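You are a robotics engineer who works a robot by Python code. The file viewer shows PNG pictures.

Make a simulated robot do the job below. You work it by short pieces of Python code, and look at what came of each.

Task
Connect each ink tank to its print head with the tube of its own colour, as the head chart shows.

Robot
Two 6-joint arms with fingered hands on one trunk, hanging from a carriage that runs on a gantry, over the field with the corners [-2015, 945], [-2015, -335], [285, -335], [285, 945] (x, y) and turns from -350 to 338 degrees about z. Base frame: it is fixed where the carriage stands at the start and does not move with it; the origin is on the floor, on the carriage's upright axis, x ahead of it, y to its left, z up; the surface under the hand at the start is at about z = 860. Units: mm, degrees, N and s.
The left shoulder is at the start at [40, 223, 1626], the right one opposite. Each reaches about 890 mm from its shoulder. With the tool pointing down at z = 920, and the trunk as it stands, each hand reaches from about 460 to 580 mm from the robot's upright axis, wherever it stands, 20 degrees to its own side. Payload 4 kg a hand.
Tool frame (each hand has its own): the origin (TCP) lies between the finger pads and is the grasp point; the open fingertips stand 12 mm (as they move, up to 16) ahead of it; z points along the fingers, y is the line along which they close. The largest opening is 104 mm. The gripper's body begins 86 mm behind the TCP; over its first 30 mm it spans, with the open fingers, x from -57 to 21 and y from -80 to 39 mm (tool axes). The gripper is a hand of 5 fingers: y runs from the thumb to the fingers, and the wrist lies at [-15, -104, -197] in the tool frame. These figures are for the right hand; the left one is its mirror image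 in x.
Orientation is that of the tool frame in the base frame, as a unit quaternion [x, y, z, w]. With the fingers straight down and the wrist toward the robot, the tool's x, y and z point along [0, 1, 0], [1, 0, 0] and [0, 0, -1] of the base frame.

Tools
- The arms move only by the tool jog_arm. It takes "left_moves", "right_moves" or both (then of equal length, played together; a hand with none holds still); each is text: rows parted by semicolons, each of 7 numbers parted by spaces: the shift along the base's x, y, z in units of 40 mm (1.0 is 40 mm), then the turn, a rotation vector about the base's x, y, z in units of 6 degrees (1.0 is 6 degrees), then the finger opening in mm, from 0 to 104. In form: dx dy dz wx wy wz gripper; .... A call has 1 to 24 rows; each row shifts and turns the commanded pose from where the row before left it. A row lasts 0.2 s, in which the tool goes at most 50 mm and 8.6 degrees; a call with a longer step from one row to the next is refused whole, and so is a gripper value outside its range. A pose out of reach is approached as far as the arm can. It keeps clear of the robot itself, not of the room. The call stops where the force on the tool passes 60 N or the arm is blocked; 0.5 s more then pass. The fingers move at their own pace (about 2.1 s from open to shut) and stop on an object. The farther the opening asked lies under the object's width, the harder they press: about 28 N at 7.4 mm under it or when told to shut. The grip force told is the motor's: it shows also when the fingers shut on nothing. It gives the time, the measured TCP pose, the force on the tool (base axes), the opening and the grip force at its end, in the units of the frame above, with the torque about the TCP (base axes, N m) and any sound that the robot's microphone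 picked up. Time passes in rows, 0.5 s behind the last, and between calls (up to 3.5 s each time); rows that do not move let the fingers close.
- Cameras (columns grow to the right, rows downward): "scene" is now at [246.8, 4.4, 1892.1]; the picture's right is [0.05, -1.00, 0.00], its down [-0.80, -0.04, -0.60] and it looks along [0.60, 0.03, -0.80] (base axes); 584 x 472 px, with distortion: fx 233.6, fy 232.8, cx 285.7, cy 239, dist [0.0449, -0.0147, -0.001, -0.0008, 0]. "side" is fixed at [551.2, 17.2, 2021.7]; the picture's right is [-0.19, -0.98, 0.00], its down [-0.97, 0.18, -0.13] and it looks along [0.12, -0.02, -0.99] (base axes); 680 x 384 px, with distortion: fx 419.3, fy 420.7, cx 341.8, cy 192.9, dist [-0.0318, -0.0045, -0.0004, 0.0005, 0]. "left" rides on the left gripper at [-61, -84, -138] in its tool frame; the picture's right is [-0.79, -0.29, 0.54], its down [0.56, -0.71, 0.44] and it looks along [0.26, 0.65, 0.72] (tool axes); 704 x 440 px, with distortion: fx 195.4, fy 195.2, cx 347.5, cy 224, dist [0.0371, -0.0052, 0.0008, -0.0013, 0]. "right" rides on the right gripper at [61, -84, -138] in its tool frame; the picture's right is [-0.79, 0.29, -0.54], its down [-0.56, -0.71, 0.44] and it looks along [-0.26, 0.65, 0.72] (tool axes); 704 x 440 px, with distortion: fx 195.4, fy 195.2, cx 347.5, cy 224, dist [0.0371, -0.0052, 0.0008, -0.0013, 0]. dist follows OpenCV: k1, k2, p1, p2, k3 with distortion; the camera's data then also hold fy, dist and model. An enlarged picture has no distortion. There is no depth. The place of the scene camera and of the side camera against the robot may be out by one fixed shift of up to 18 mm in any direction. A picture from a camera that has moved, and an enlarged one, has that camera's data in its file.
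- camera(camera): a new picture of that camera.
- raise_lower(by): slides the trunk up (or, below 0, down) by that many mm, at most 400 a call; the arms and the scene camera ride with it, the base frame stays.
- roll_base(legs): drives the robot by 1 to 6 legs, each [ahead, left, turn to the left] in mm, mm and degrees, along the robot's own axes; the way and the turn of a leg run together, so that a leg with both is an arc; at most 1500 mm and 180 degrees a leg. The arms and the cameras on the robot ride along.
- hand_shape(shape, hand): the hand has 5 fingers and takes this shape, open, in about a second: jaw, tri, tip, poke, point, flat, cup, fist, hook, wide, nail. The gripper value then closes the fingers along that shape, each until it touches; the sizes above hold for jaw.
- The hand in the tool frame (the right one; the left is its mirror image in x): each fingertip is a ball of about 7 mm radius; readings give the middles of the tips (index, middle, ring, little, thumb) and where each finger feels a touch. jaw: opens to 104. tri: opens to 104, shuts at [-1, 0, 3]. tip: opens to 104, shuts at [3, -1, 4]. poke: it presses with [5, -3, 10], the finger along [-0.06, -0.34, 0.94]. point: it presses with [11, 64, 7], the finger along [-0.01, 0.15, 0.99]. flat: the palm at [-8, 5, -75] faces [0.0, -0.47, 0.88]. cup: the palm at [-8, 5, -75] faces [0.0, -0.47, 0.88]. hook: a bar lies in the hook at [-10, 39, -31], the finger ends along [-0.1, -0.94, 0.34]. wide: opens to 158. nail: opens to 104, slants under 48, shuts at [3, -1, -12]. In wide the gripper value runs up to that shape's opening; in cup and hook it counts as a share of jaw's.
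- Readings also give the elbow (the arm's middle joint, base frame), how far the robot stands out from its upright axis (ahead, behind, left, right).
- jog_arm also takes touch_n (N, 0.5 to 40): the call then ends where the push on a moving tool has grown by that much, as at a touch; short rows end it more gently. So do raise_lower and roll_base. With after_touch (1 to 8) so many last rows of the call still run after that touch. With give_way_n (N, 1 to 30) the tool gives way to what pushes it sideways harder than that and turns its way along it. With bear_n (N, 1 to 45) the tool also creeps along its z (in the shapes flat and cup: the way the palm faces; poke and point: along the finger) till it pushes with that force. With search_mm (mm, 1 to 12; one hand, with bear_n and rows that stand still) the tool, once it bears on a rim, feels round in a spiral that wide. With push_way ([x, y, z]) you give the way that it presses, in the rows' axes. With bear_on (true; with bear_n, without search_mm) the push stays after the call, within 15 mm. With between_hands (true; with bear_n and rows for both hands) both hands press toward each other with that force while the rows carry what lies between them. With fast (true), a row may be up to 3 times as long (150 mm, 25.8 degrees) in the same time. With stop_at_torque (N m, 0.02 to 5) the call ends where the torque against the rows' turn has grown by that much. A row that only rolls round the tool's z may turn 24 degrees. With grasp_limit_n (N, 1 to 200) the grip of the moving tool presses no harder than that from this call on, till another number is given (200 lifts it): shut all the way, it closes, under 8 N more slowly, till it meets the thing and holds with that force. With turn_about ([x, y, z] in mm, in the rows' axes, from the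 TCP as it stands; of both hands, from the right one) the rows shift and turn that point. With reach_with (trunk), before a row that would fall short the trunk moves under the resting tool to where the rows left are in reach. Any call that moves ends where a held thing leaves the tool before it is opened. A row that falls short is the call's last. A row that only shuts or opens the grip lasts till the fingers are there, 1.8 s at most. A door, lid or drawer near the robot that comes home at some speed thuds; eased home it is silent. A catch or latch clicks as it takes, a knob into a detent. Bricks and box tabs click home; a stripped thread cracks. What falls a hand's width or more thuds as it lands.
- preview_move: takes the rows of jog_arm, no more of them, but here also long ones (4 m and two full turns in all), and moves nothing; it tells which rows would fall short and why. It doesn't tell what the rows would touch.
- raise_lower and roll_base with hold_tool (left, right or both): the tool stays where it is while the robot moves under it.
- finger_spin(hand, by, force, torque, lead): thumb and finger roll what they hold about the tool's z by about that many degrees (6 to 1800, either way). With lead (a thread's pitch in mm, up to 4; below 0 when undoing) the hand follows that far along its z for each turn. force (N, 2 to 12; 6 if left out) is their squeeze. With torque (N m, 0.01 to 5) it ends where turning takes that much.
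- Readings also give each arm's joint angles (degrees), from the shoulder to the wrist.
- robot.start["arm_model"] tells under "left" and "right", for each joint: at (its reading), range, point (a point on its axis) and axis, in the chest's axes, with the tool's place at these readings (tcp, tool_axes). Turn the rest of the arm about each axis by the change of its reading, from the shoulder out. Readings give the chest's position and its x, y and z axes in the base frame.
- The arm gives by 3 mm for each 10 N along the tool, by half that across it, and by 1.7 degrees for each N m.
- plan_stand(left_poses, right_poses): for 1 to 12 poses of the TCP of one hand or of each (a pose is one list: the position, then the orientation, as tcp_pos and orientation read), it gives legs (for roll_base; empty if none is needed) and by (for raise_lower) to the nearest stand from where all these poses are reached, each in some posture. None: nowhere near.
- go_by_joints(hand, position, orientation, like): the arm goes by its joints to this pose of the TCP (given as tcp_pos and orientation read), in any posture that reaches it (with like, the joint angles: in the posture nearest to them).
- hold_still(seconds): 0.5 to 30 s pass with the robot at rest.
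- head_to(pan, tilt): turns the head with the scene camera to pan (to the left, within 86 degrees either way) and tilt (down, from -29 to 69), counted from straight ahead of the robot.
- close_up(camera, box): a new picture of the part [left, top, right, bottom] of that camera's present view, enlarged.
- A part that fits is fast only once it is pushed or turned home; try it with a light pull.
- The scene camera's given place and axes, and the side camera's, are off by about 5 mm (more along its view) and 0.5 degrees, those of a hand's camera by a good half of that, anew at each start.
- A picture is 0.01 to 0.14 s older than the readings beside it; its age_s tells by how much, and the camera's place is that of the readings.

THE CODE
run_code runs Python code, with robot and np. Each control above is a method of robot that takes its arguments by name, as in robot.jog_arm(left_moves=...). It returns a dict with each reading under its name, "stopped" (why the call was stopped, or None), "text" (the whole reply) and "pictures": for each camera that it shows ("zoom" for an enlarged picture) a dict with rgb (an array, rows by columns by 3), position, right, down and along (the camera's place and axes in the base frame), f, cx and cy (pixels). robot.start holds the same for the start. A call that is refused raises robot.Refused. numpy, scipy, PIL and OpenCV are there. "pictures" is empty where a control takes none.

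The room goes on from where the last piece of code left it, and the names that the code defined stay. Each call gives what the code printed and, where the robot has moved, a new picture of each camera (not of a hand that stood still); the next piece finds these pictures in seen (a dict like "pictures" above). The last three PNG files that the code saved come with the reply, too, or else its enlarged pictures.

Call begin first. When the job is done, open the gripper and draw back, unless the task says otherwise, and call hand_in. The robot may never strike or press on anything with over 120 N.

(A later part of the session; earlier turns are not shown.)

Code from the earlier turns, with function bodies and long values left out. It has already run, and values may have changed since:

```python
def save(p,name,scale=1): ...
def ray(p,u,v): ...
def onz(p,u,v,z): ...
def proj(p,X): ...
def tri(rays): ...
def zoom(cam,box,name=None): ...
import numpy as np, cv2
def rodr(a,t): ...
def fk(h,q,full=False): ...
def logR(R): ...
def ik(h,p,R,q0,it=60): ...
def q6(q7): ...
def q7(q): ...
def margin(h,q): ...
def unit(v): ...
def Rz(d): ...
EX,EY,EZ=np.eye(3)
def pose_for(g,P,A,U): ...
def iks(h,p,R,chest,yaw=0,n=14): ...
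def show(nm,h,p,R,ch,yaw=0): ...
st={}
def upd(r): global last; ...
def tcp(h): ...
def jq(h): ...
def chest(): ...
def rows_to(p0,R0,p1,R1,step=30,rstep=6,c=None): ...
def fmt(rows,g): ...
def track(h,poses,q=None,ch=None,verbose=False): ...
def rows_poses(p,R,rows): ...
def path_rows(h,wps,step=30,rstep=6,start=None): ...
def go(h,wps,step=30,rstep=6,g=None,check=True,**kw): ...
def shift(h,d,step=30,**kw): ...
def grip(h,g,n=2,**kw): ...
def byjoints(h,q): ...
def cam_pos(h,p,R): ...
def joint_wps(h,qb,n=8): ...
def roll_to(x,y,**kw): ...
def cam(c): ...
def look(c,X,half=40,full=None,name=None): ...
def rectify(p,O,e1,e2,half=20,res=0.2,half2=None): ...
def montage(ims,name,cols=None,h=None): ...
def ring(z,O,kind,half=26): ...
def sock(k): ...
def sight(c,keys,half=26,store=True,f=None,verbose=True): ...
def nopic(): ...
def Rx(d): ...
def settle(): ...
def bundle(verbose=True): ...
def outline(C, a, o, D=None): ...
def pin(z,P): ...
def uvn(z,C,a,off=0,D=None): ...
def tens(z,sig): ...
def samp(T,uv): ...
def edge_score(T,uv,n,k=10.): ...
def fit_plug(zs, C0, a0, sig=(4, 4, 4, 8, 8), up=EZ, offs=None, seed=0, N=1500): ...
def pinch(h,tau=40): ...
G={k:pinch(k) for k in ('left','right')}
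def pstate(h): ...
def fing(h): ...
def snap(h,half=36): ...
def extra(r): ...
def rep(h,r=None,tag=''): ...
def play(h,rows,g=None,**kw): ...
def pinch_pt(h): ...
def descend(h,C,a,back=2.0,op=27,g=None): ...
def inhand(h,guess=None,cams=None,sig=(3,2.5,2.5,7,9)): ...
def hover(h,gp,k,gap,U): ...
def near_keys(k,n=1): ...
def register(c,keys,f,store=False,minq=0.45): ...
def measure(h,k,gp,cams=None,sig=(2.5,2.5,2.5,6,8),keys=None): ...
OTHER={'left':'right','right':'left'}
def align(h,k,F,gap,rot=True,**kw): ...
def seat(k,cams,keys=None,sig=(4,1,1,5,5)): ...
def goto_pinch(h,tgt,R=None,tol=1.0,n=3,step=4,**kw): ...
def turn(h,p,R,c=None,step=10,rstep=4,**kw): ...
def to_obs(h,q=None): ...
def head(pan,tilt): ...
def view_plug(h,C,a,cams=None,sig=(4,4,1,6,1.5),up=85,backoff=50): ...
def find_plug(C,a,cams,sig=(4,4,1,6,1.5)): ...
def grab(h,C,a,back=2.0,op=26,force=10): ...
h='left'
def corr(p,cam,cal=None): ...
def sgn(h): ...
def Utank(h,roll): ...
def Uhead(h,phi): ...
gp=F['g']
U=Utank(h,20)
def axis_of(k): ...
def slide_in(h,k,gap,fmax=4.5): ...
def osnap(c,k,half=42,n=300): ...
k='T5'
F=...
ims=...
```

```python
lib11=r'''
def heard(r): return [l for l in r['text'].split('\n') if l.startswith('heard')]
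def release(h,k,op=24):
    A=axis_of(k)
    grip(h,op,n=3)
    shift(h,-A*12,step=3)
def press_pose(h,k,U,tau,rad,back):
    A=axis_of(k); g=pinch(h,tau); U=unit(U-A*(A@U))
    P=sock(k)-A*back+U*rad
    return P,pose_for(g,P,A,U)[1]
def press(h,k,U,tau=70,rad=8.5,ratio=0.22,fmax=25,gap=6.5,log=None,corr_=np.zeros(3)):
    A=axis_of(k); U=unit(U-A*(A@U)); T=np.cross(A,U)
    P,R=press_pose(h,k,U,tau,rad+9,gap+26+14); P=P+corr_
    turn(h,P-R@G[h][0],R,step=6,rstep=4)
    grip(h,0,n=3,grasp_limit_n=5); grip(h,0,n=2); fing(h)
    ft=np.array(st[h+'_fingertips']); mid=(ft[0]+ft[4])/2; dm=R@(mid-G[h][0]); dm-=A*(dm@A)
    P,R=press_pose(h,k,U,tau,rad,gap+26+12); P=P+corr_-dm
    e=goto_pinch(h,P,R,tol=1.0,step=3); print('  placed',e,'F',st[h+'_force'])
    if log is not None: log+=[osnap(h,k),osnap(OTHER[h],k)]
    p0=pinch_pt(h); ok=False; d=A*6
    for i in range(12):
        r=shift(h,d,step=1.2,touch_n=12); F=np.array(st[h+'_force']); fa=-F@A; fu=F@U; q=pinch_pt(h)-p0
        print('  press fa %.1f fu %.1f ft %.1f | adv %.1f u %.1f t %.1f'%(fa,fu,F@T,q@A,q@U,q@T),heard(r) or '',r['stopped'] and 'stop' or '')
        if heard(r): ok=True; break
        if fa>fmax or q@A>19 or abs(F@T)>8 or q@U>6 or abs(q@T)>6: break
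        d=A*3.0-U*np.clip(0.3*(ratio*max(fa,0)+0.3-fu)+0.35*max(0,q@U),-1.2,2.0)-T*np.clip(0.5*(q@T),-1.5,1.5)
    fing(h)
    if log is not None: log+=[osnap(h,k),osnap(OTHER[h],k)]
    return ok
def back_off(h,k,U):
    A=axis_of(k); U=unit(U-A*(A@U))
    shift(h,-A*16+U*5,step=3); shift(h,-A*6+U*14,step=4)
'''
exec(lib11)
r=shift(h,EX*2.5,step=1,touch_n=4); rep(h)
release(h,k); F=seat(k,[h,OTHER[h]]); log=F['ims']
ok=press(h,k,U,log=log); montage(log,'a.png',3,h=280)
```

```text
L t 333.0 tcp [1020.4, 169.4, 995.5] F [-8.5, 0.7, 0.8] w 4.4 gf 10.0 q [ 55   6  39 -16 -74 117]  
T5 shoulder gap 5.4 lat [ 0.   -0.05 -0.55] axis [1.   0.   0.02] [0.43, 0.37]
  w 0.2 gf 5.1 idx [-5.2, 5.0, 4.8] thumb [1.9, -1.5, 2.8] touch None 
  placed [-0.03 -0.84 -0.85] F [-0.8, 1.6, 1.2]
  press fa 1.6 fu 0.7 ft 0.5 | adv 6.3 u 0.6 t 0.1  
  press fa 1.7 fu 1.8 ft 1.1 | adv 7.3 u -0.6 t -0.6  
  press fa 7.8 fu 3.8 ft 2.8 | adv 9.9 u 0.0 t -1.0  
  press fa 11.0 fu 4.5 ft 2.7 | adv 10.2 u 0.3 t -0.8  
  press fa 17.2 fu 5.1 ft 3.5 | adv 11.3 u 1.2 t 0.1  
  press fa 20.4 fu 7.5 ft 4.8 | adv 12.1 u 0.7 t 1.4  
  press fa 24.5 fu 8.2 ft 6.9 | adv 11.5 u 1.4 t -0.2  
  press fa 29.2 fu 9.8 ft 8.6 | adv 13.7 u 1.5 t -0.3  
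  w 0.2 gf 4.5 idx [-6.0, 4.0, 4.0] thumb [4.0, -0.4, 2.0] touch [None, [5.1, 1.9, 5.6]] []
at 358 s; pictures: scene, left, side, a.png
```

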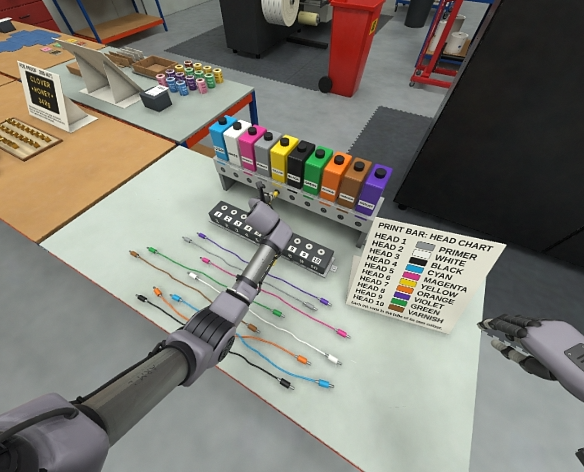

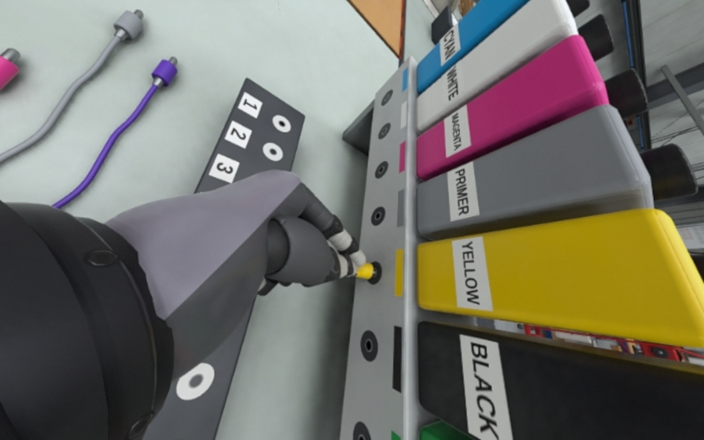

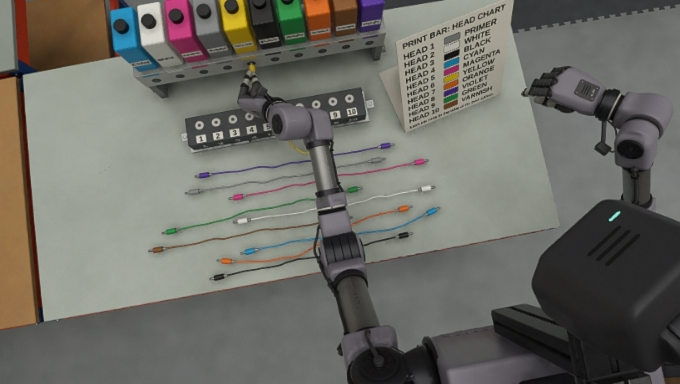

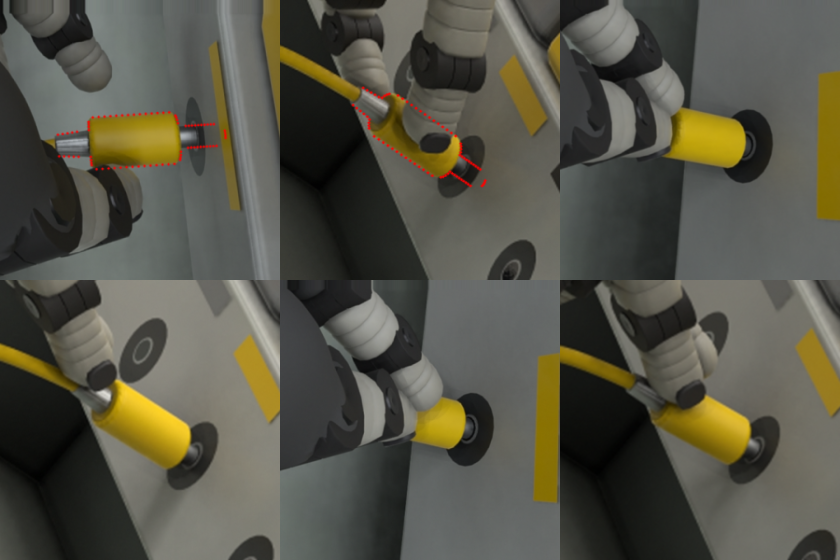

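```python
def contact_dir(h,k):
    p,R=tcp(h); A=axis_of(k); t=last.get(h+'_touch'); pts=[p+R@np.array(x) for x in (t or []) if x]
    if not pts: return None,None
    c=np.mean(pts,0)-sock(k); return c-A*(c@A),-c@A
def wrench_line(h,k):
    p,R=tcp(h); A=axis_of(k); F=np.array(st[h+'_force']); T=np.array(st[h+'_torque'])*1000
    O=sock(k)+4*A; M=T+np.cross(p-O,F); return M-A*(M@A)
A=axis_of(k); T=np.cross(A,U)
for i in range(6):
    F=np.array(st[h+'_force']); fa=-F@A; c,hh=contact_dir(h,k); lat=F+fa*A
    des=fa*unit(c)*7/35; M=wrench_line(h,k)
    print('fa %.1f'%fa,'lat',lat,'des',des,'contact',c,round(hh,1),'M',M,heard(last))
    if heard(last): break
    d=np.clip(0.45*(lat-des),-2.5,2.5)+A*np.clip(0.3*(22-fa),-2,2)
    r=shift(h,d,step=1.2,touch_n=12)
montage([osnap(h,k),osnap(OTHER[h],k)],'a.png')
```

```text
fa 29.2 lat [ 0.  -4.7 12.1] des [ 0.   -1.53  5.63] contact [ 0.   -0.65  2.39] 32.0 M [  0.   345.12  99.05] []
fa 25.2 lat [ 0.  -3.8  8.9] des [ 0.   -0.32  5.03] contact [ 0.   -0.2   3.13] 31.8 M [  0.   280.41  68.32] []
Traceback (most recent call last):
  File "code60", line 12, in <module>
    print('fa %.1f'%fa,'lat',lat,'des',des,'contact',c,round(hh,1),'M',M,heard(last))
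                                                       ~~~~~^^^^^^
TypeError: type NoneType doesn't define __round__ method
at 363 s; pictures: scene, right, left, side
```

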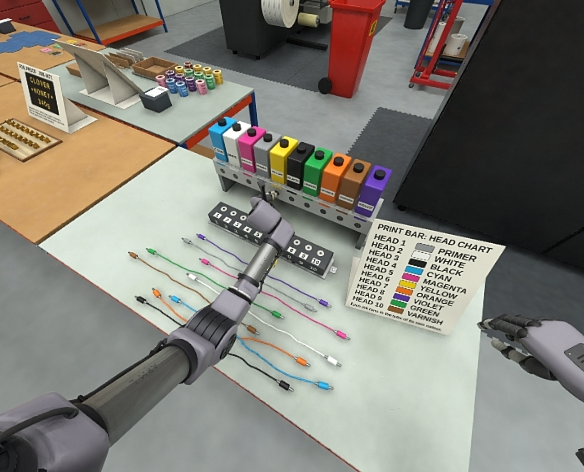

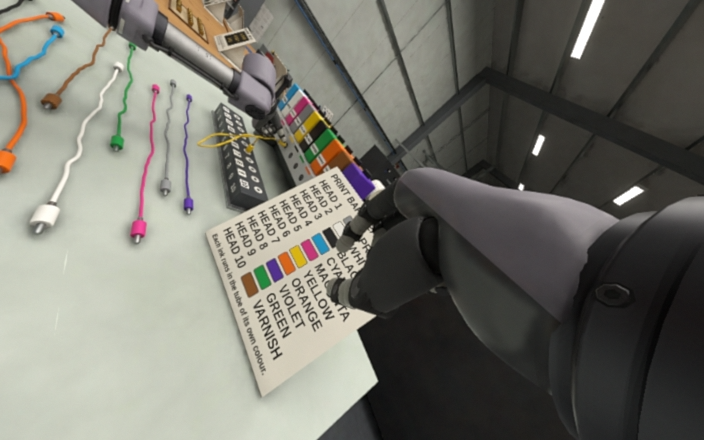

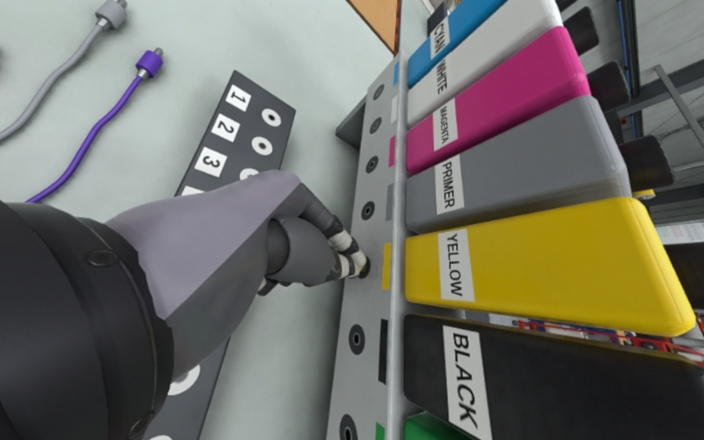

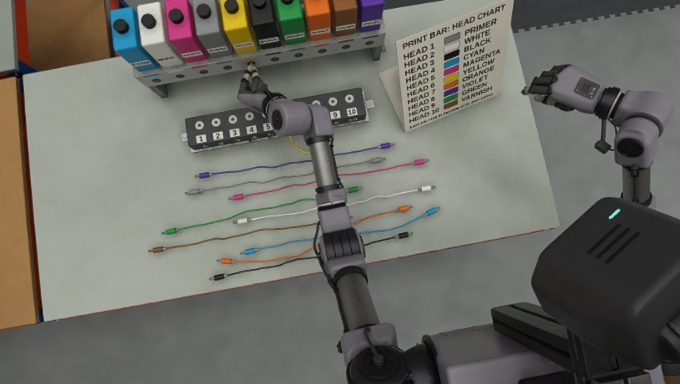

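```python
rep(h); fing(h); print(pinch_pt(h)-sock(k))
montage([osnap(h,k),osnap(OTHER[h],k),osnap('side',k)],'a.png')
```

```text
L t 362.3 tcp [1019.3, 162.6, 1004.8] F [0.2, 0.6, 1.2] w 0.2 gf 4.9 q [ 33   4  63 -30 -50 147]  
  w 0.2 gf 4.9 idx [-5.2, 3.5, 3.7] thumb [2.9, -1.9, 3.7] touch None 
[-21.53  -2.08  17.44]
at 367 s; pictures: a.png
```

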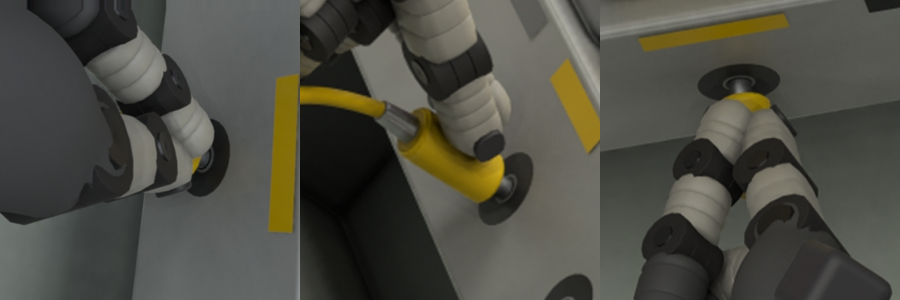

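```python
lib12=r'''
def fmean(h):
    r=play(h,[(np.zeros(3),np.zeros(3))]*3); return np.array(st[h+'_force'])
def normals(h):
    t=last.get(h+'_touch'); ft=np.array(st[h+'_fingertips']); p,R=tcp(h)
    return [R@(np.array(t[i])-ft[i]) if t and t[i] else np.full(3,np.nan) for i in (0,4)]
def firm_push(h,k,U,force=28,fmax=24,log=None,gain=0.45):
    A=axis_of(k); U=unit(U-A*(A@U)); T=np.cross(A,U); p0=pinch_pt(h); ok=False
    def show(tag,r):
        F=np.array(st[h+'_force']); q=pinch_pt(h)-sock(k); n=normals(h)
        print('  %s fa %.1f fu %.1f ft %.1f | back %.1f u %.1f t %.1f | nU %.1f %.1f gf %.0f'%(tag,-F@A,F@U,F@T,-q@A,q@U,q@T,n[0]@U,n[1]@U,st[h+'_grip_force']),heard(r) or '',r['stopped'] or ''); return F
    r=grip(h,0,n=3,grasp_limit_n=8); r=grip(h,0,n=3); F=show('soft',r)
    r=grip(h,0,n=3,grasp_limit_n=force); F=show('firm',r)
    for i in range(10):
        fa=-F@A; lat=F+fa*A
        d=np.clip(gain*lat,-2,2)+A*(3.5 if np.linalg.norm(lat)<3.5 else 1.0)
        r=shift(h,d,step=1.5); F=show('push',r)
        if heard(r): ok=True; break
        if -F@A>fmax or (pinch_pt(h)-sock(k))@A>-10 or np.linalg.norm(F-A*(F@A))>11: break
    if log is not None: log+=[osnap(h,k),osnap(OTHER[h],k)]
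    return ok
'''
exec(lib12)
shift(h,U*8-A*5,step=3); grip(h,25,n=3)
P,R=press_pose(h,k,U,50,14,24); turn(h,P-R@G[h][0],R,step=5)
P,R=press_pose(h,k,U,50,0,24); print(goto_pinch(h,P,R,tol=0.9,step=3),st[h+'_force'])
log=[osnap(h,k),osnap(OTHER[h],k)]
ok=firm_push(h,k,U,log=log); montage(log,'a.png',4,h=260)
```

```text
[-2.02  0.33 -1.69] [0.3, 0.7, 0.4]
  soft fa -0.3 fu 1.4 ft 0.3 | back 25.6 u -1.1 t -1.0 | nU 0.2 0.1 gf 8  
  firm fa -1.2 fu 1.7 ft -2.5 | back 24.5 u 0.9 t -1.2 | nU -1.2 -0.3 gf 28  
  push fa 3.0 fu 3.8 ft 0.9 | back 23.3 u 0.8 t -2.3 | nU -1.2 -0.2 gf 28  
  push fa 3.4 fu 3.3 ft -1.0 | back 22.8 u 3.3 t -4.1 | nU -1.2 -0.7 gf 28  
  push fa 4.0 fu 3.3 ft -1.4 | back 22.4 u 3.8 t -4.0 | nU -1.1 0.3 gf 28  
  push fa 4.4 fu 0.9 ft -1.3 | back 21.7 u 4.0 t -3.1 | nU -1.3 -0.1 gf 28  
  push fa 8.2 fu 2.9 ft 0.1 | back 20.2 u 6.1 t -4.7 | nU -2.0 -0.1 gf 28  
  push fa 13.5 fu 4.6 ft 1.4 | back 17.9 u 6.5 t -5.9 | nU -5.8 0.4 gf 28  
  push fa 14.8 fu 3.0 ft -1.6 | back 17.5 u 7.0 t -5.8 | nU -6.3 0.1 gf 28  
  push fa 18.3 fu 3.4 ft 1.8 | back 16.4 u 8.5 t -4.9 | nU -5.6 0.2 gf 28  
  push fa 19.9 fu 2.1 ft 1.7 | back 16.0 u 8.7 t -4.9 | nU -7.0 0.2 gf 28  
  push fa 23.2 fu 0.7 ft 0.6 | back 14.3 u 8.2 t -4.3 | nU -7.1 -1.0 gf 28
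at 387 s; pictures: scene, right, left, side, a.png
```

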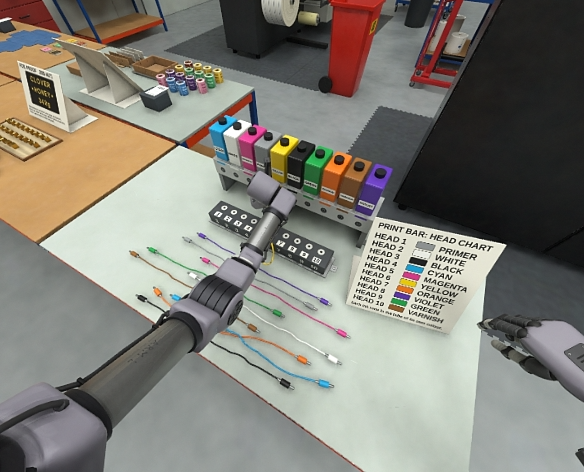

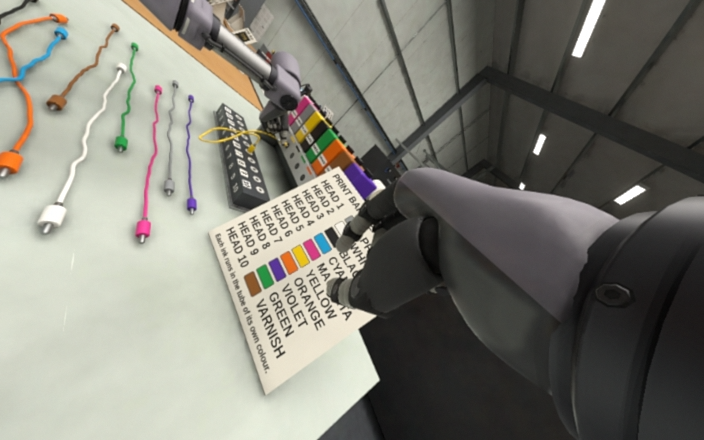

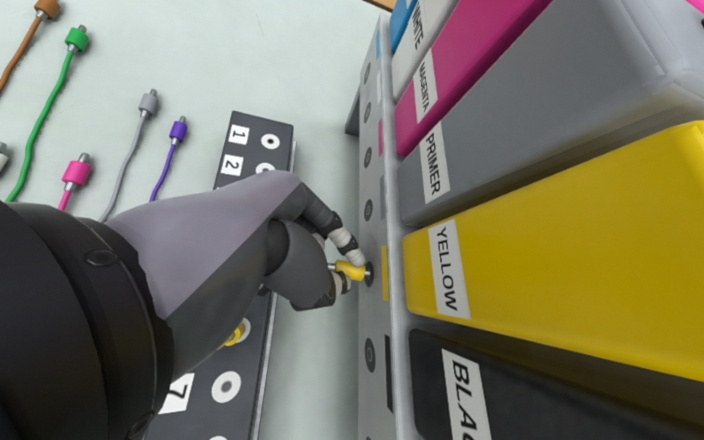

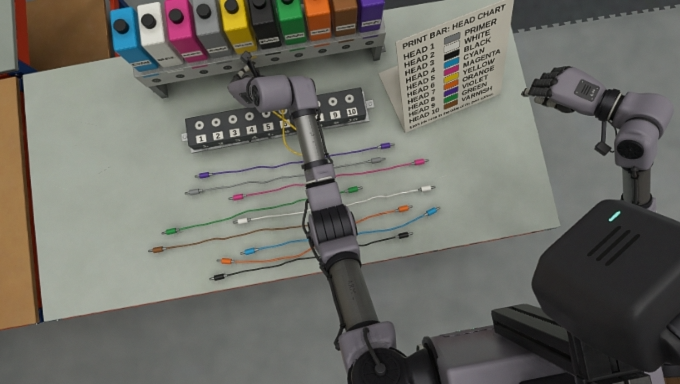

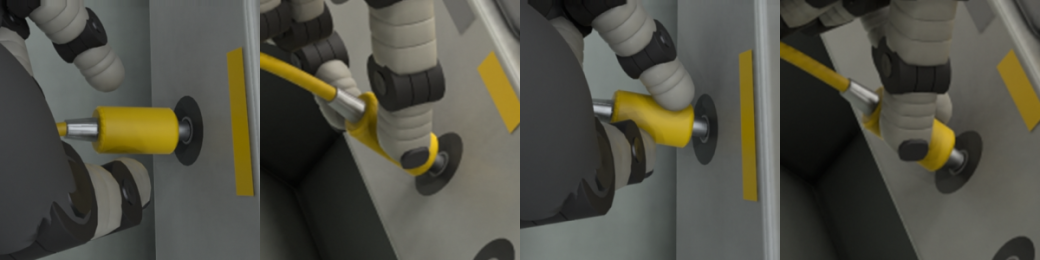

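```python
lib13=r'''
def idx_pt(h): p,R=tcp(h); return p+R@np.array(st[h+'_fingertips'][0])
def index_push(h,k,U,tau=50,rad=10.3,ratio=0.26,fmax=25,gap=5.5,log=None,op=20,ang=0):
    A=axis_of(k); U=unit(U-A*(A@U)); Y=sgn(h)*np.cross(A,U); S=sock(k)
    E=np.cos(np.radians(ang))*Y+np.sin(np.radians(ang))*U; T=np.cross(A,E)
    R=pose_for(pinch(h,tau),S,A,U)[1]
    P=S-A*(gap+26+13); turn(h,P-R@G[h][0],R,step=5,rstep=4); grip(h,op,n=3)
    for i in range(3):
        e=S-A*(gap+26+11)+E*rad-idx_pt(h)
        if np.linalg.norm(e-A*(e@A))<0.9 and abs(e@A)<2: break
        shift(h,e,step=2.5)
    if log is not None: log+=[osnap(h,k),osnap(OTHER[h],k)]
    ok=False; d=A*7
    for i in range(12):
        r=shift(h,d,step=1.5); F=np.array(st[h+'_force']); fa=-F@A; fe=F@E; ft=F@T; q=idx_pt(h)-S
        print('  idx fa %.1f fe %.1f ft %.1f | back %.1f r %.1f t %.1f'%(fa,fe,ft,-q@A,q@E,q@T),'M',wrench_line(h,k).round(),heard(r) or '',r['stopped'] or '')
        if heard(r): ok=True; break
        if fa>fmax or -q@A<22 or abs(q@T)>7: break
        de=-np.clip(0.5*(ratio*(max(fa,0)+3)-fe),-1.0,2.0) if fa>1.5 else -0.3*(q@E-rad)
        d=A*3.0+E*de+T*np.clip(-0.4*(q@T)+0.25*ft,-1.5,1.5)
    fing(h)
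    if log is not None: log+=[osnap(h,k),osnap(OTHER[h],k)]
    return ok
'''
exec(lib13)
grip(h,0,n=1,grasp_limit_n=5)
play(h,[(-A*3,np.zeros(3))]*4,24); grip(h,24,n=3); shift(h,-A*10,step=3); rep(h)
F=seat(k,[h,OTHER[h]]); log=F['ims']
ok=index_push(h,k,U,log=log); montage(log,'a.png',3,h=280)
```

```text
!! L t 388.2 tcp [1033.5, 166.8, 1001.7] F [-5.9, -5.1, 3.6] w 0.3 gf 5.0 q [ 45   6  52 -17 -65 127] stopped in row 1 (left hand): the held thing left the tool; the commanded pose is now the measured one 
 L t 391.9 tcp [1014.8, 167.9, 1002.0] F [0.5, 1.1, 0.5] w 24.1 gf 0.0 q [ 41   7  60 -17 -69 126]  
T5 shoulder gap 5.8 lat [ 0.    0.27 -0.62] axis [ 1.   -0.01  0.02] [0.37, 0.42]
  idx fa 2.2 fe 0.3 ft 0.7 | back 35.6 r 10.8 t -0.2 M [ 0. 42. 22.]  
  idx fa 0.2 fe 1.3 ft 1.0 | back 33.5 r 11.3 t -0.6 M [  0.  51. -49.]  
  idx fa 0.6 fe 2.0 ft 0.6 | back 30.1 r 9.8 t 0.3 M [  0.   4. -86.]  
  idx fa 1.8 fe 1.7 ft 0.1 | back 27.0 r 10.6 t 1.4 M [  0.  17. -38.]  
  idx fa 1.8 fe 2.9 ft -0.1 | back 23.8 r 10.7 t 2.0 M [  0. -42. -48.]  
  idx fa 1.7 fe 1.7 ft 0.5 | back 21.5 r 11.1 t 0.3 M [  0.  34. -14.]  
  w 19.7 gf 0.1 idx [-7.2, 16.1, 3.6] thumb [-0.9, -17.9, 3.3] touch [[-6.2, 11.8, 4.5], None] []
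at 402 s; pictures: scene, right, left, side, a.png
```

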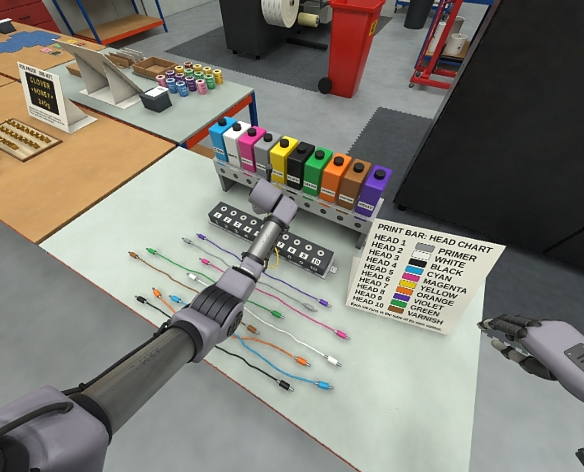

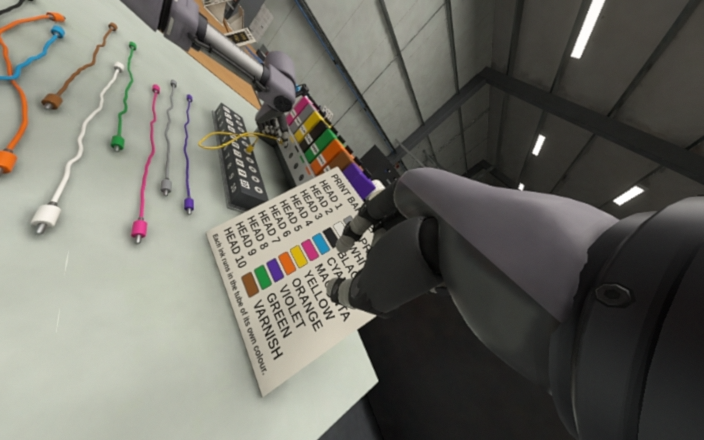

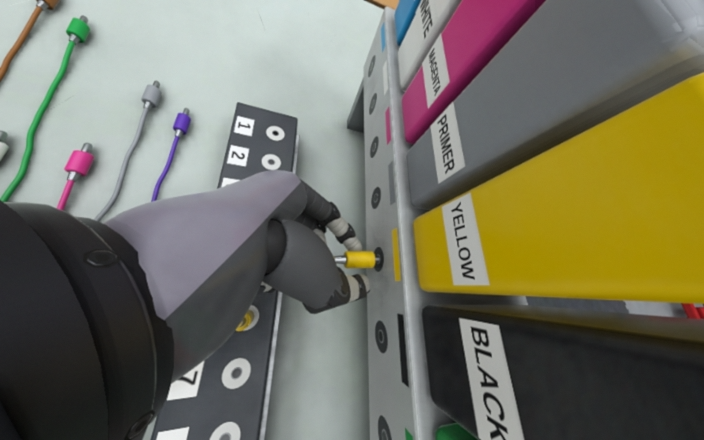

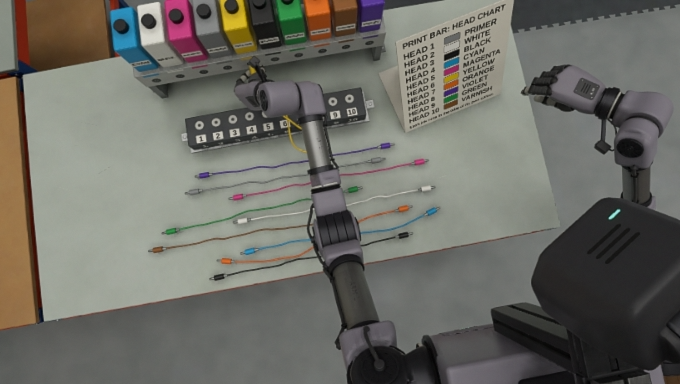

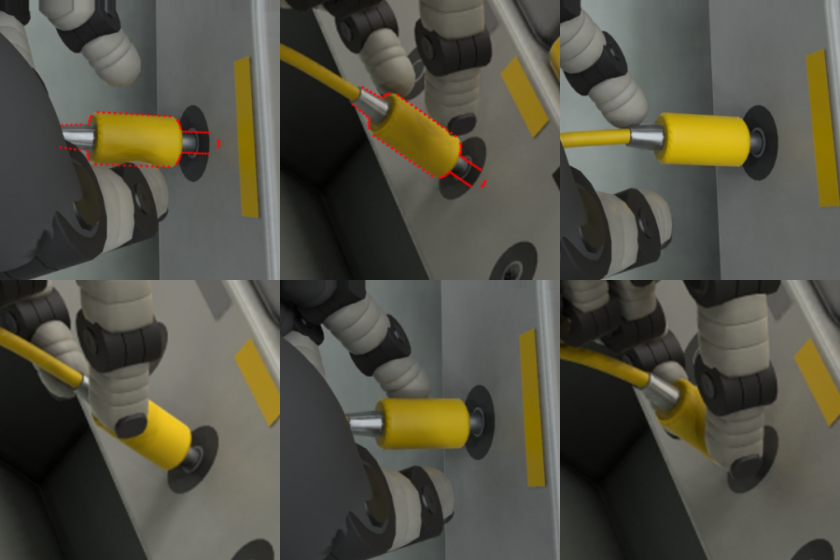

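```python
Y=sgn(h)*np.cross(A,U)
shift(h,Y*4,step=2); shift(h,-A*24,step=3)
log=[]
ok=index_push(h,k,U,rad=6.0,log=log); montage(log,'a.png',4,h=260)
```

```text
idx fa 2.5 fe 1.9 ft 0.4 | back 36.0 r 9.2 t -0.1 M [  0. -33. -68.]  
  idx fa 5.5 fe 1.5 ft 0.6 | back 35.3 r 9.1 t -1.3 M [  0.  12. -27.]  
  idx fa 1.2 fe 3.2 ft 0.9 | back 31.0 r 10.4 t -0.4 M [   0.  -22. -103.]  
  idx fa 2.0 fe 4.0 ft -0.2 | back 28.7 r 9.5 t -0.9 M [   0.  -55. -105.]  
  idx fa 2.6 fe 4.0 ft -0.4 | back 25.9 r 10.2 t 0.3 M [   0.  -58. -113.]  
  idx fa 2.6 fe 3.5 ft -0.4 | back 22.4 r 8.8 t 1.7 M [  0. -19. -64.]  
  idx fa 3.2 fe 3.1 ft 0.8 | back 20.6 r 10.1 t 0.6 M [  0. -14. -61.]  
  w 20.7 gf 0.0 idx [-7.1, 14.9, 3.2] thumb [-0.9, -17.9, 3.3] touch [[-6.4, 9.8, 4.4], None] []
at 415 s; pictures: scene, side, a.png
```

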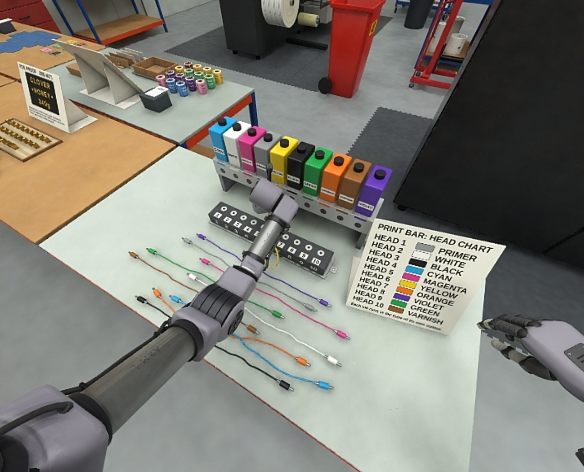

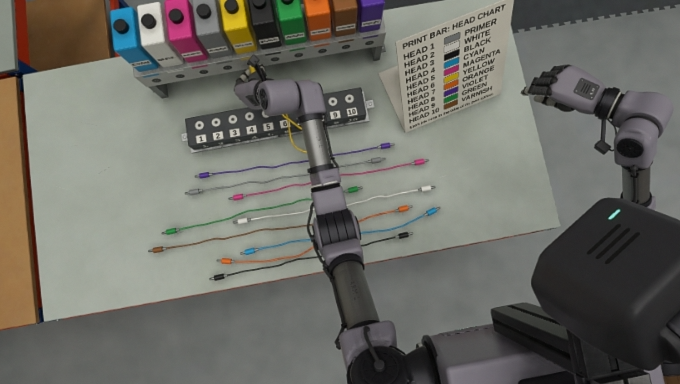

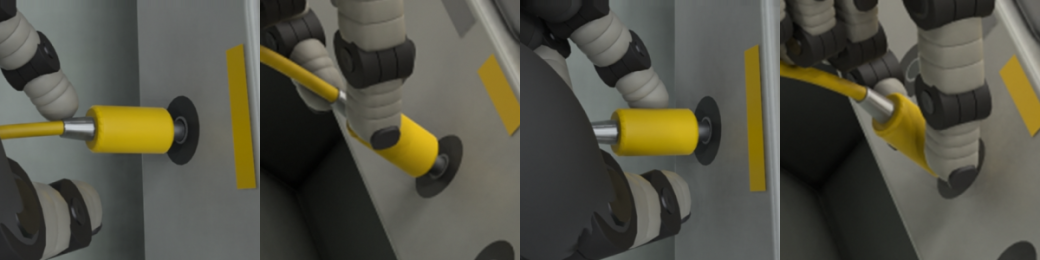

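```python
shift(h,Y*4,step=2); shift(h,-A*30,step=4); rep(h)
def trig(h,tau=95):
    s=sgn(h); t=np.radians(tau); xp=np.array([s,0,0.])
    return np.array([-1.5*s,0.8,3.5]),np.cos(t)*xp+np.sin(t)*EZ,np.sin(t)*xp-np.cos(t)*EZ
for off in (150,250,400,500):
    q=np.array([45,5,55,-17,-70,125.]); print('off',off)
    for roll,tau in ((20,50),(40,60),(60,70),(80,80),(100,85),(120,90),(135,95),(155,100),(180,100)):
        p,R=pose_for(trig('right',tau),[990,0,1000],EX,Utank('right',roll)); q,e=ik('right',p-np.array([280,off,1348]),R,q); pts=fk('right',q,True)[2]
        print('  ',roll,q.round().astype(int),round(e),'elbow z',round(pts[2][2]+1348),'wrist',(pts[4]+[280,off,1348]).round(),'cam',cam_pos('right',p,R).round())
nopic()
```

```text
L t 417.9 tcp [991.6, 160.8, 991.2] F [-0.3, -1.1, 0.2] w 17.8 gf 0.1 q [ 36   6  67 -18 -71 127]  
off 150
   20 [ 33 -21  64 -50 -65 130] 0 elbow z 1096 wrist [ 828.   58. 1147.] cam [ 922.   32. 1159.]
   40 [ 29 -20  73 -36 -60 138] 0 elbow z 1078 wrist [ 809.   24. 1136.] cam [ 899.  -15. 1150.]
   60 [ 26 -18  77 -25 -55 152] 0 elbow z 1067 wrist [ 797.    4. 1119.] cam [ 878.  -50. 1127.]
   80 [ 24 -18  79 -18 -52 169] 0 elbow z 1061 wrist [ 790.   -3. 1107.] cam [ 862.  -70. 1098.]
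   100 [ 23 -16  83  -5 -53 172] 28 elbow z 1056 wrist [ 789.  -22. 1103.] cam [ 854.  -88. 1071.]
   120 [ 23 -13  85   8 -53 172] 72 elbow z 1050 wrist [ 788.  -40. 1096.] cam [ 848.  -97. 1042.]
   135 [ 22 -11  87  17 -53 172] 111 elbow z 1047 wrist [ 788.  -50. 1092.] cam [ 844.  -95. 1025.]
   155 [ 21  -8  88  31 -51 172] 153 elbow z 1042 wrist [ 788.  -69. 1078.] cam [ 840.  -92. 1002.]
   180 [ 20  -1  85  63 -43 172] 157 elbow z 1036 wrist [ 788.  -98. 1035.] cam [840. -85. 963.]
off 250
   20 [ 32 -11  71 -37 -66 122] 0 elbow z 1077 wrist [ 828.   58. 1148.] cam [ 922.   32. 1159.]
   40 [ 28  -8  78 -22 -63 133] 0 elbow z 1062 wrist [ 809.   24. 1136.] cam [ 899.  -15. 1150.]
   60 [ 25  -5  82 -10 -59 148] 0 elbow z 1051 wrist [ 797.    4. 1119.] cam [ 878.  -50. 1127.]
   80 [ 24  -5  84  -3 -55 165] 0 elbow z 1046 wrist [ 790.   -3. 1107.] cam [ 862.  -70. 1098.]
   100 [ 23  -2  86  10 -56 172] 22 elbow z 1043 wrist [ 789.  -22. 1103.] cam [ 854.  -88. 1071.]
   120 [ 22   1  87  23 -55 172] 70 elbow z 1042 wrist [ 788.  -40. 1096.] cam [ 848.  -97. 1042.]
   135 [ 22   3  88  31 -54 172] 111 elbow z 1041 wrist [ 788.  -50. 1092.] cam [ 844.  -95. 1025.]
   155 [ 22   7  88  47 -51 172] 150 elbow z 1042 wrist [ 789.  -71. 1078.] cam [ 840.  -92. 1002.]
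   180 [ 22  14  82  80 -44 172] 144 elbow z 1049 wrist [ 790. -101. 1037.] cam [840. -85. 963.]
off 400
   20 [ 33   8  71 -17 -64 116] 0 elbow z 1077 wrist [ 828.   58. 1147.] cam [ 922.   32. 1159.]
   40 [ 29  12  76   0 -61 128] 0 elbow z 1069 wrist [ 809.   24. 1136.] cam [ 899.  -15. 1150.]
   60 [ 27  15  79  12 -57 144] 0 elbow z 1064 wrist [ 797.    4. 1119.] cam [ 878.  -50. 1127.]
   80 [ 25  16  80  20 -53 161] 0 elbow z 1061 wrist [ 790.   -3. 1107.] cam [ 862.  -70. 1098.]
   100 [ 25  19  80  34 -53 172] 5 elbow z 1065 wrist [ 789.  -22. 1103.] cam [ 854.  -88. 1071.]
   120 [ 25  22  80  48 -52 172] 47 elbow z 1071 wrist [ 789.  -41. 1097.] cam [ 848.  -97. 1042.]
   135 [ 25  24  79  57 -52 172] 82 elbow z 1076 wrist [ 790.  -52. 1094.] cam [ 844.  -95. 1025.]
   155 [ 26  27  75  73 -52 172] 110 elbow z 1088 wrist [ 792.  -74. 1083.] cam [ 840.  -92. 1002.]
   180 [ 30  31  62 103 -53 172] 92 elbow z 1107 wrist [ 793. -104. 1046.] cam [840. -85. 963.]
off 500
   20 [ 36  18  63  -5 -58 111] 0 elbow z 1100 wrist [ 828.   58. 1148.] cam [ 922.   32. 1159.]
   40 [ 33  23  67  13 -55 122] 0 elbow z 1098 wrist [ 809.   24. 1136.] cam [ 899.  -15. 1150.]
   60 [ 30  26  68  27 -52 136] 0 elbow z 1096 wrist [ 797.    4. 1119.] cam [ 878.  -50. 1127.]
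   80 [ 29  27  69  36 -49 152] 0 elbow z 1094 wrist [ 790.   -3. 1107.] cam [ 862.  -70. 1098.]
   100 [ 30  30  67  51 -50 162] 0 elbow z 1103 wrist [ 789.  -22. 1103.] cam [ 854.  -88. 1071.]
   120 [ 31  32  64  65 -52 171] 0 elbow z 1115 wrist [ 789.  -41. 1098.] cam [ 848.  -97. 1042.]
   135 [ 33  33  61  73 -54 172] 27 elbow z 1124 wrist [ 791.  -52. 1096.] cam [ 844.  -95. 1025.]
   155 [ 38  35  52  87 -58 172] 49 elbow z 1144 wrist [ 794.  -75. 1088.] cam [ 840.  -92. 1002.]
   180 [ 50  36  25 108 -70 172] 23 elbow z 1190 wrist [ 790.  -92. 1052.] cam [840. -85. 963.]
at 418 s; pictures: scene, left, side, n.png
```

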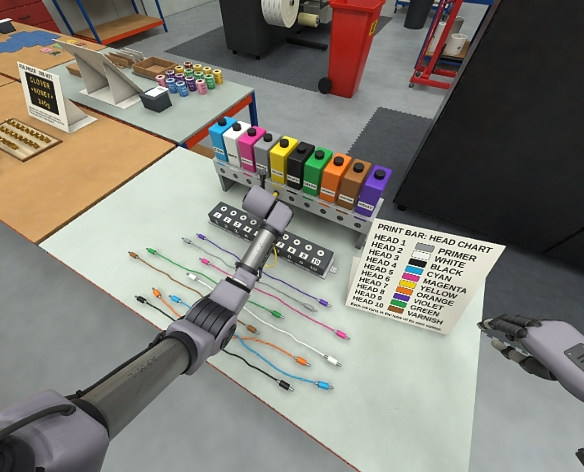

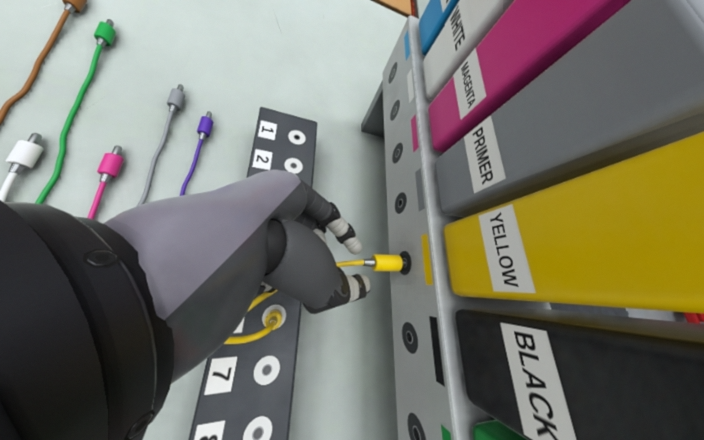

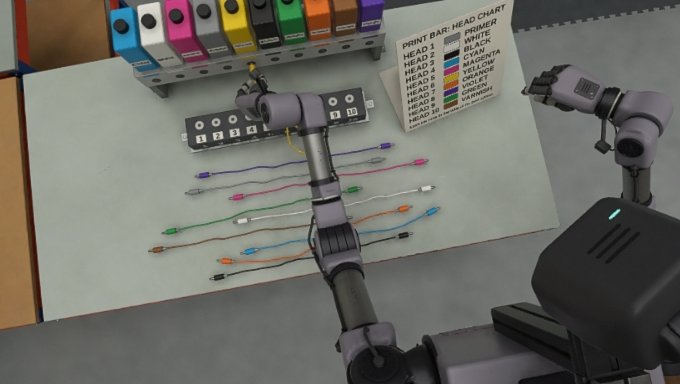

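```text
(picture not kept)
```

```python
lib14=r'''
def goto_pt(h,c,tgt,R,tol=1.0,n=3,step=3,**kw):
    for i in range(n):
        r=go(h,[(tgt-R@c,R)],step=step,**kw); p,R1=tcp(h); e=p+R1@c-tgt
        if np.linalg.norm(e)<tol or r['stopped']: break
    return e,r['stopped']
def shape(h,s,op):
    upd(robot.hand_shape(shape=s,hand=h)); grip(h,op,n=2)
def tri_drive(h,k,U,c,force=24,fmax=26,K=0.4,n=10):
    A=axis_of(k); U=unit(U-A*(A@U)); T=np.cross(A,U); ok=False; S=sock(k)
    def show(tag,r):
        F=np.array(st[h+'_force']); p,R=tcp(h); q=p+R@c-S; M=wrench_line(h,k); ft=st[h+'_fingertips']; t=last.get(h+'_touch') or [None]*5
        print('  %s fa %.1f fu %.1f ft %.1f | back %.1f u %.1f t %.1f | Mu %.0f Mt %.0f | th %s touch %s gf %.0f'%(tag,-F@A,F@U,F@T,-q@A,q@U,q@T,M@U,M@T,ft[4],''.join('x' if x else '-' for x in t),st[h+'_grip_force']),heard(r) or '',r['stopped'] or ''); return F,M,q
    r=grip(h,0,n=3,grasp_limit_n=10); r=grip(h,0,n=2); F,M,q=show('soft',r)
    r=grip(h,0,n=3,grasp_limit_n=force); F,M,q=show('firm',r)
    for i in range(n):
        dF=np.cross(M,A)/28
        d=np.clip(-K*dF,-2,2)+A*(4.0 if -F@A<8 else 3.0)
        r=shift(h,d,step=1.5); F,M,q=show('push',r)
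        if heard(r): ok=True; break
        if -F@A>fmax or q@A>-10 or np.linalg.norm(F-A*(F@A))>12 or r['stopped']: break
    return ok
'''
exec(lib14)
g3=trig(h,75); S=sock(k)
p,R=pose_for(g3,S-A*45+U*50,A,U); turn(h,p,R,step=6)
shape(h,'tri',27); print(st[h+'_fingertips'])
go(h,[pose_for(g3,S-A*24.5+U*30,A,U)],step=5,touch_n=3)
print(goto_pt(h,g3[0],S-A*24.5,R,touch_n=3),st[h+'_force'])
log=[osnap(h,k),osnap(OTHER[h],k),osnap('side',k)]
ok=tri_drive(h,k,U,g3[0]); log+=[osnap(h,k),osnap(OTHER[h],k),osnap('side',k)]
montage(log,'a.png',3,h=280)
```

```text
[[-6.5, 19.1, 3.9], [9.8, 19.3, 3.6], [26.3, -6.9, -55.9], [42.2, -9.1, -62.0], [-0.1, -21.9, 2.9]]
(array([0.51, 0.57, 0.51]), None) [-0.4, 0.6, 0.8]
  soft fa -0.6 fu 3.9 ft 0.1 | back 24.2 u 1.0 t -0.7 | Mu -12 Mt -108 | th [-1.4, -12.0, 3.1] touch xx--x gf 9  
  firm fa 0.8 fu 4.2 ft 0.1 | back 25.2 u 1.7 t -0.1 | Mu -34 Mt -125 | th [-1.3, -11.5, 3.2] touch xx--x gf 24  
  push fa 6.3 fu 3.4 ft 2.3 | back 25.4 u 1.9 t -0.8 | Mu 36 Mt -66 | th [-1.3, -11.5, 3.2] touch xx--x gf 24  
  push fa 12.9 fu 4.7 ft 2.7 | back 22.7 u 2.3 t -0.4 | Mu 17 Mt -68 | th [-1.3, -11.5, 3.2] touch xx--x gf 24  
  push fa 16.4 fu 4.6 ft 2.8 | back 21.5 u 3.1 t -1.8 | Mu 86 Mt -77 | th [-1.3, -11.5, 3.2] touch xx--x gf 24  
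  push fa 9.8 fu 1.7 ft -0.6 | back 17.6 u 3.0 t -1.0 | Mu -4 Mt -18 | th [-1.0, -10.2, 2.5] touch xx--x gf 24 ['heard: snap']
at 437 s; pictures: scene, left, side, a.png
```

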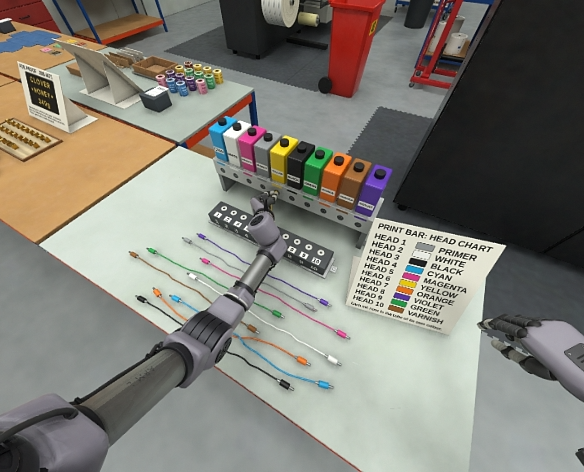

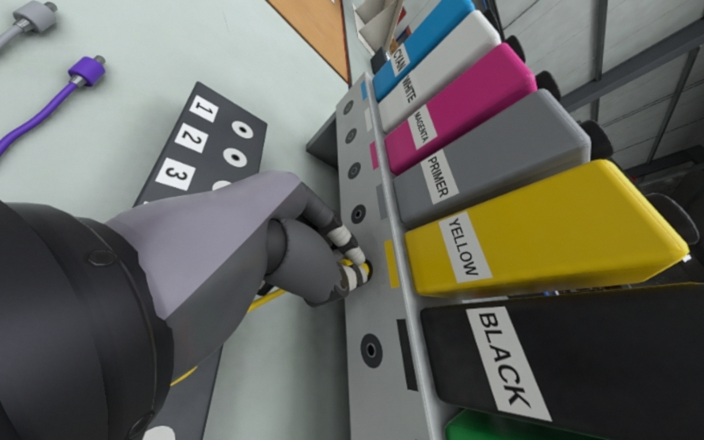

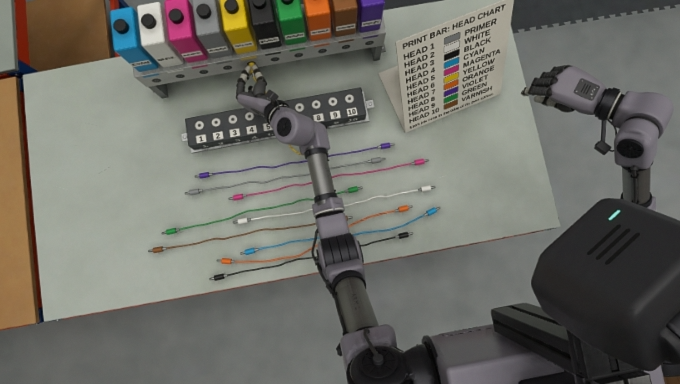

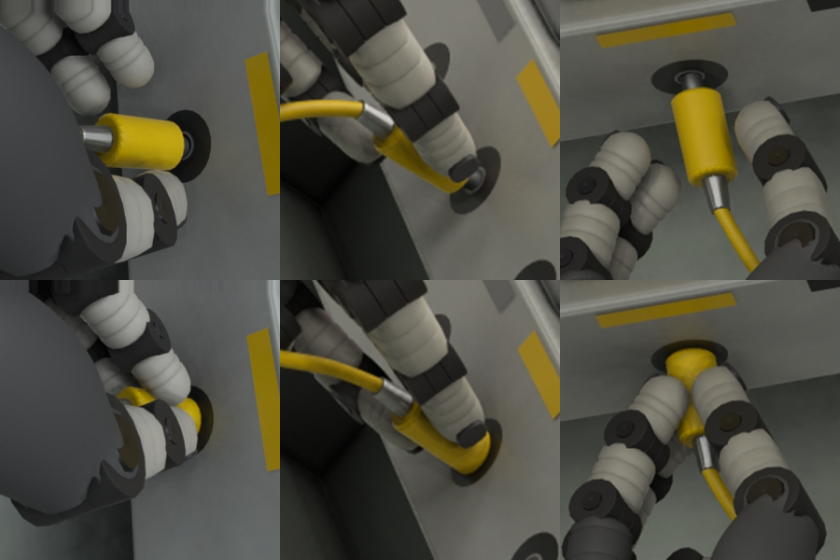

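```python
def pull_test(h,k,target=3.5):
    A=axis_of(k)
    for i in range(5):
        fa=-np.array(st[h+'_force'])@A
        if fa<-target+0.8: break
        r=shift(h,-A*np.clip(0.45*(fa+target),1.5,5),step=1.5); print('  pull fa %.1f'%(-np.array(st[h+'_force'])@A),heard(r) or '',end=';')
    print()
pull_test(h,k)
grip(h,27,n=3)
shift(h,-A*10+U*28,step=4,touch_n=4); rep(h)
shift(h,-A*25+U*40,step=10,touch_n=4); rep(h)
shape(h,'tip',26)
go(h,[pose_for(G[h],[990,165,1030],EX,U)],step=10)
F=seat(k,[h,OTHER[h]]); montage(F['ims'],'a.png')
go(h,[pose_for(G[h],[900,165,1090],EX,U),pose_for(G[h],[780,0,1090],-EY,EZ)]); rep(h)
look('right',[900,140,930],170,name='b.png'); look('scene',[900,140,930],170,name='c.png');
```

```text
pull fa 3.6 ;  pull fa -3.8 ;
 L t 443.7 tcp [1012.8, 174.1, 1023.6] F [-1.2, 0.6, 0.3] w 27.2 gf 0.1 q [ 28   6  65 -42 -40 151]  
 L t 446.1 tcp [986.6, 188.7, 1060.4] F [0.2, 0.8, 0.1] w 27.2 gf 0.0 q [ 25   8  78 -33 -48 142]  
T5 shoulder gap -0.1 lat [ 0.   -0.14 -0.14] axis [1.   0.02 0.02] [0.44, 0.42]
 L t 456.0 tcp [779.9, 5.3, 1091.5] F [-0.6, -0.2, -1.1] w 25.9 gf 0.0 q [ 11  26 129  44 -88  53]
at 456 s; pictures: scene, left, side, a.png, b.png, c.png
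```

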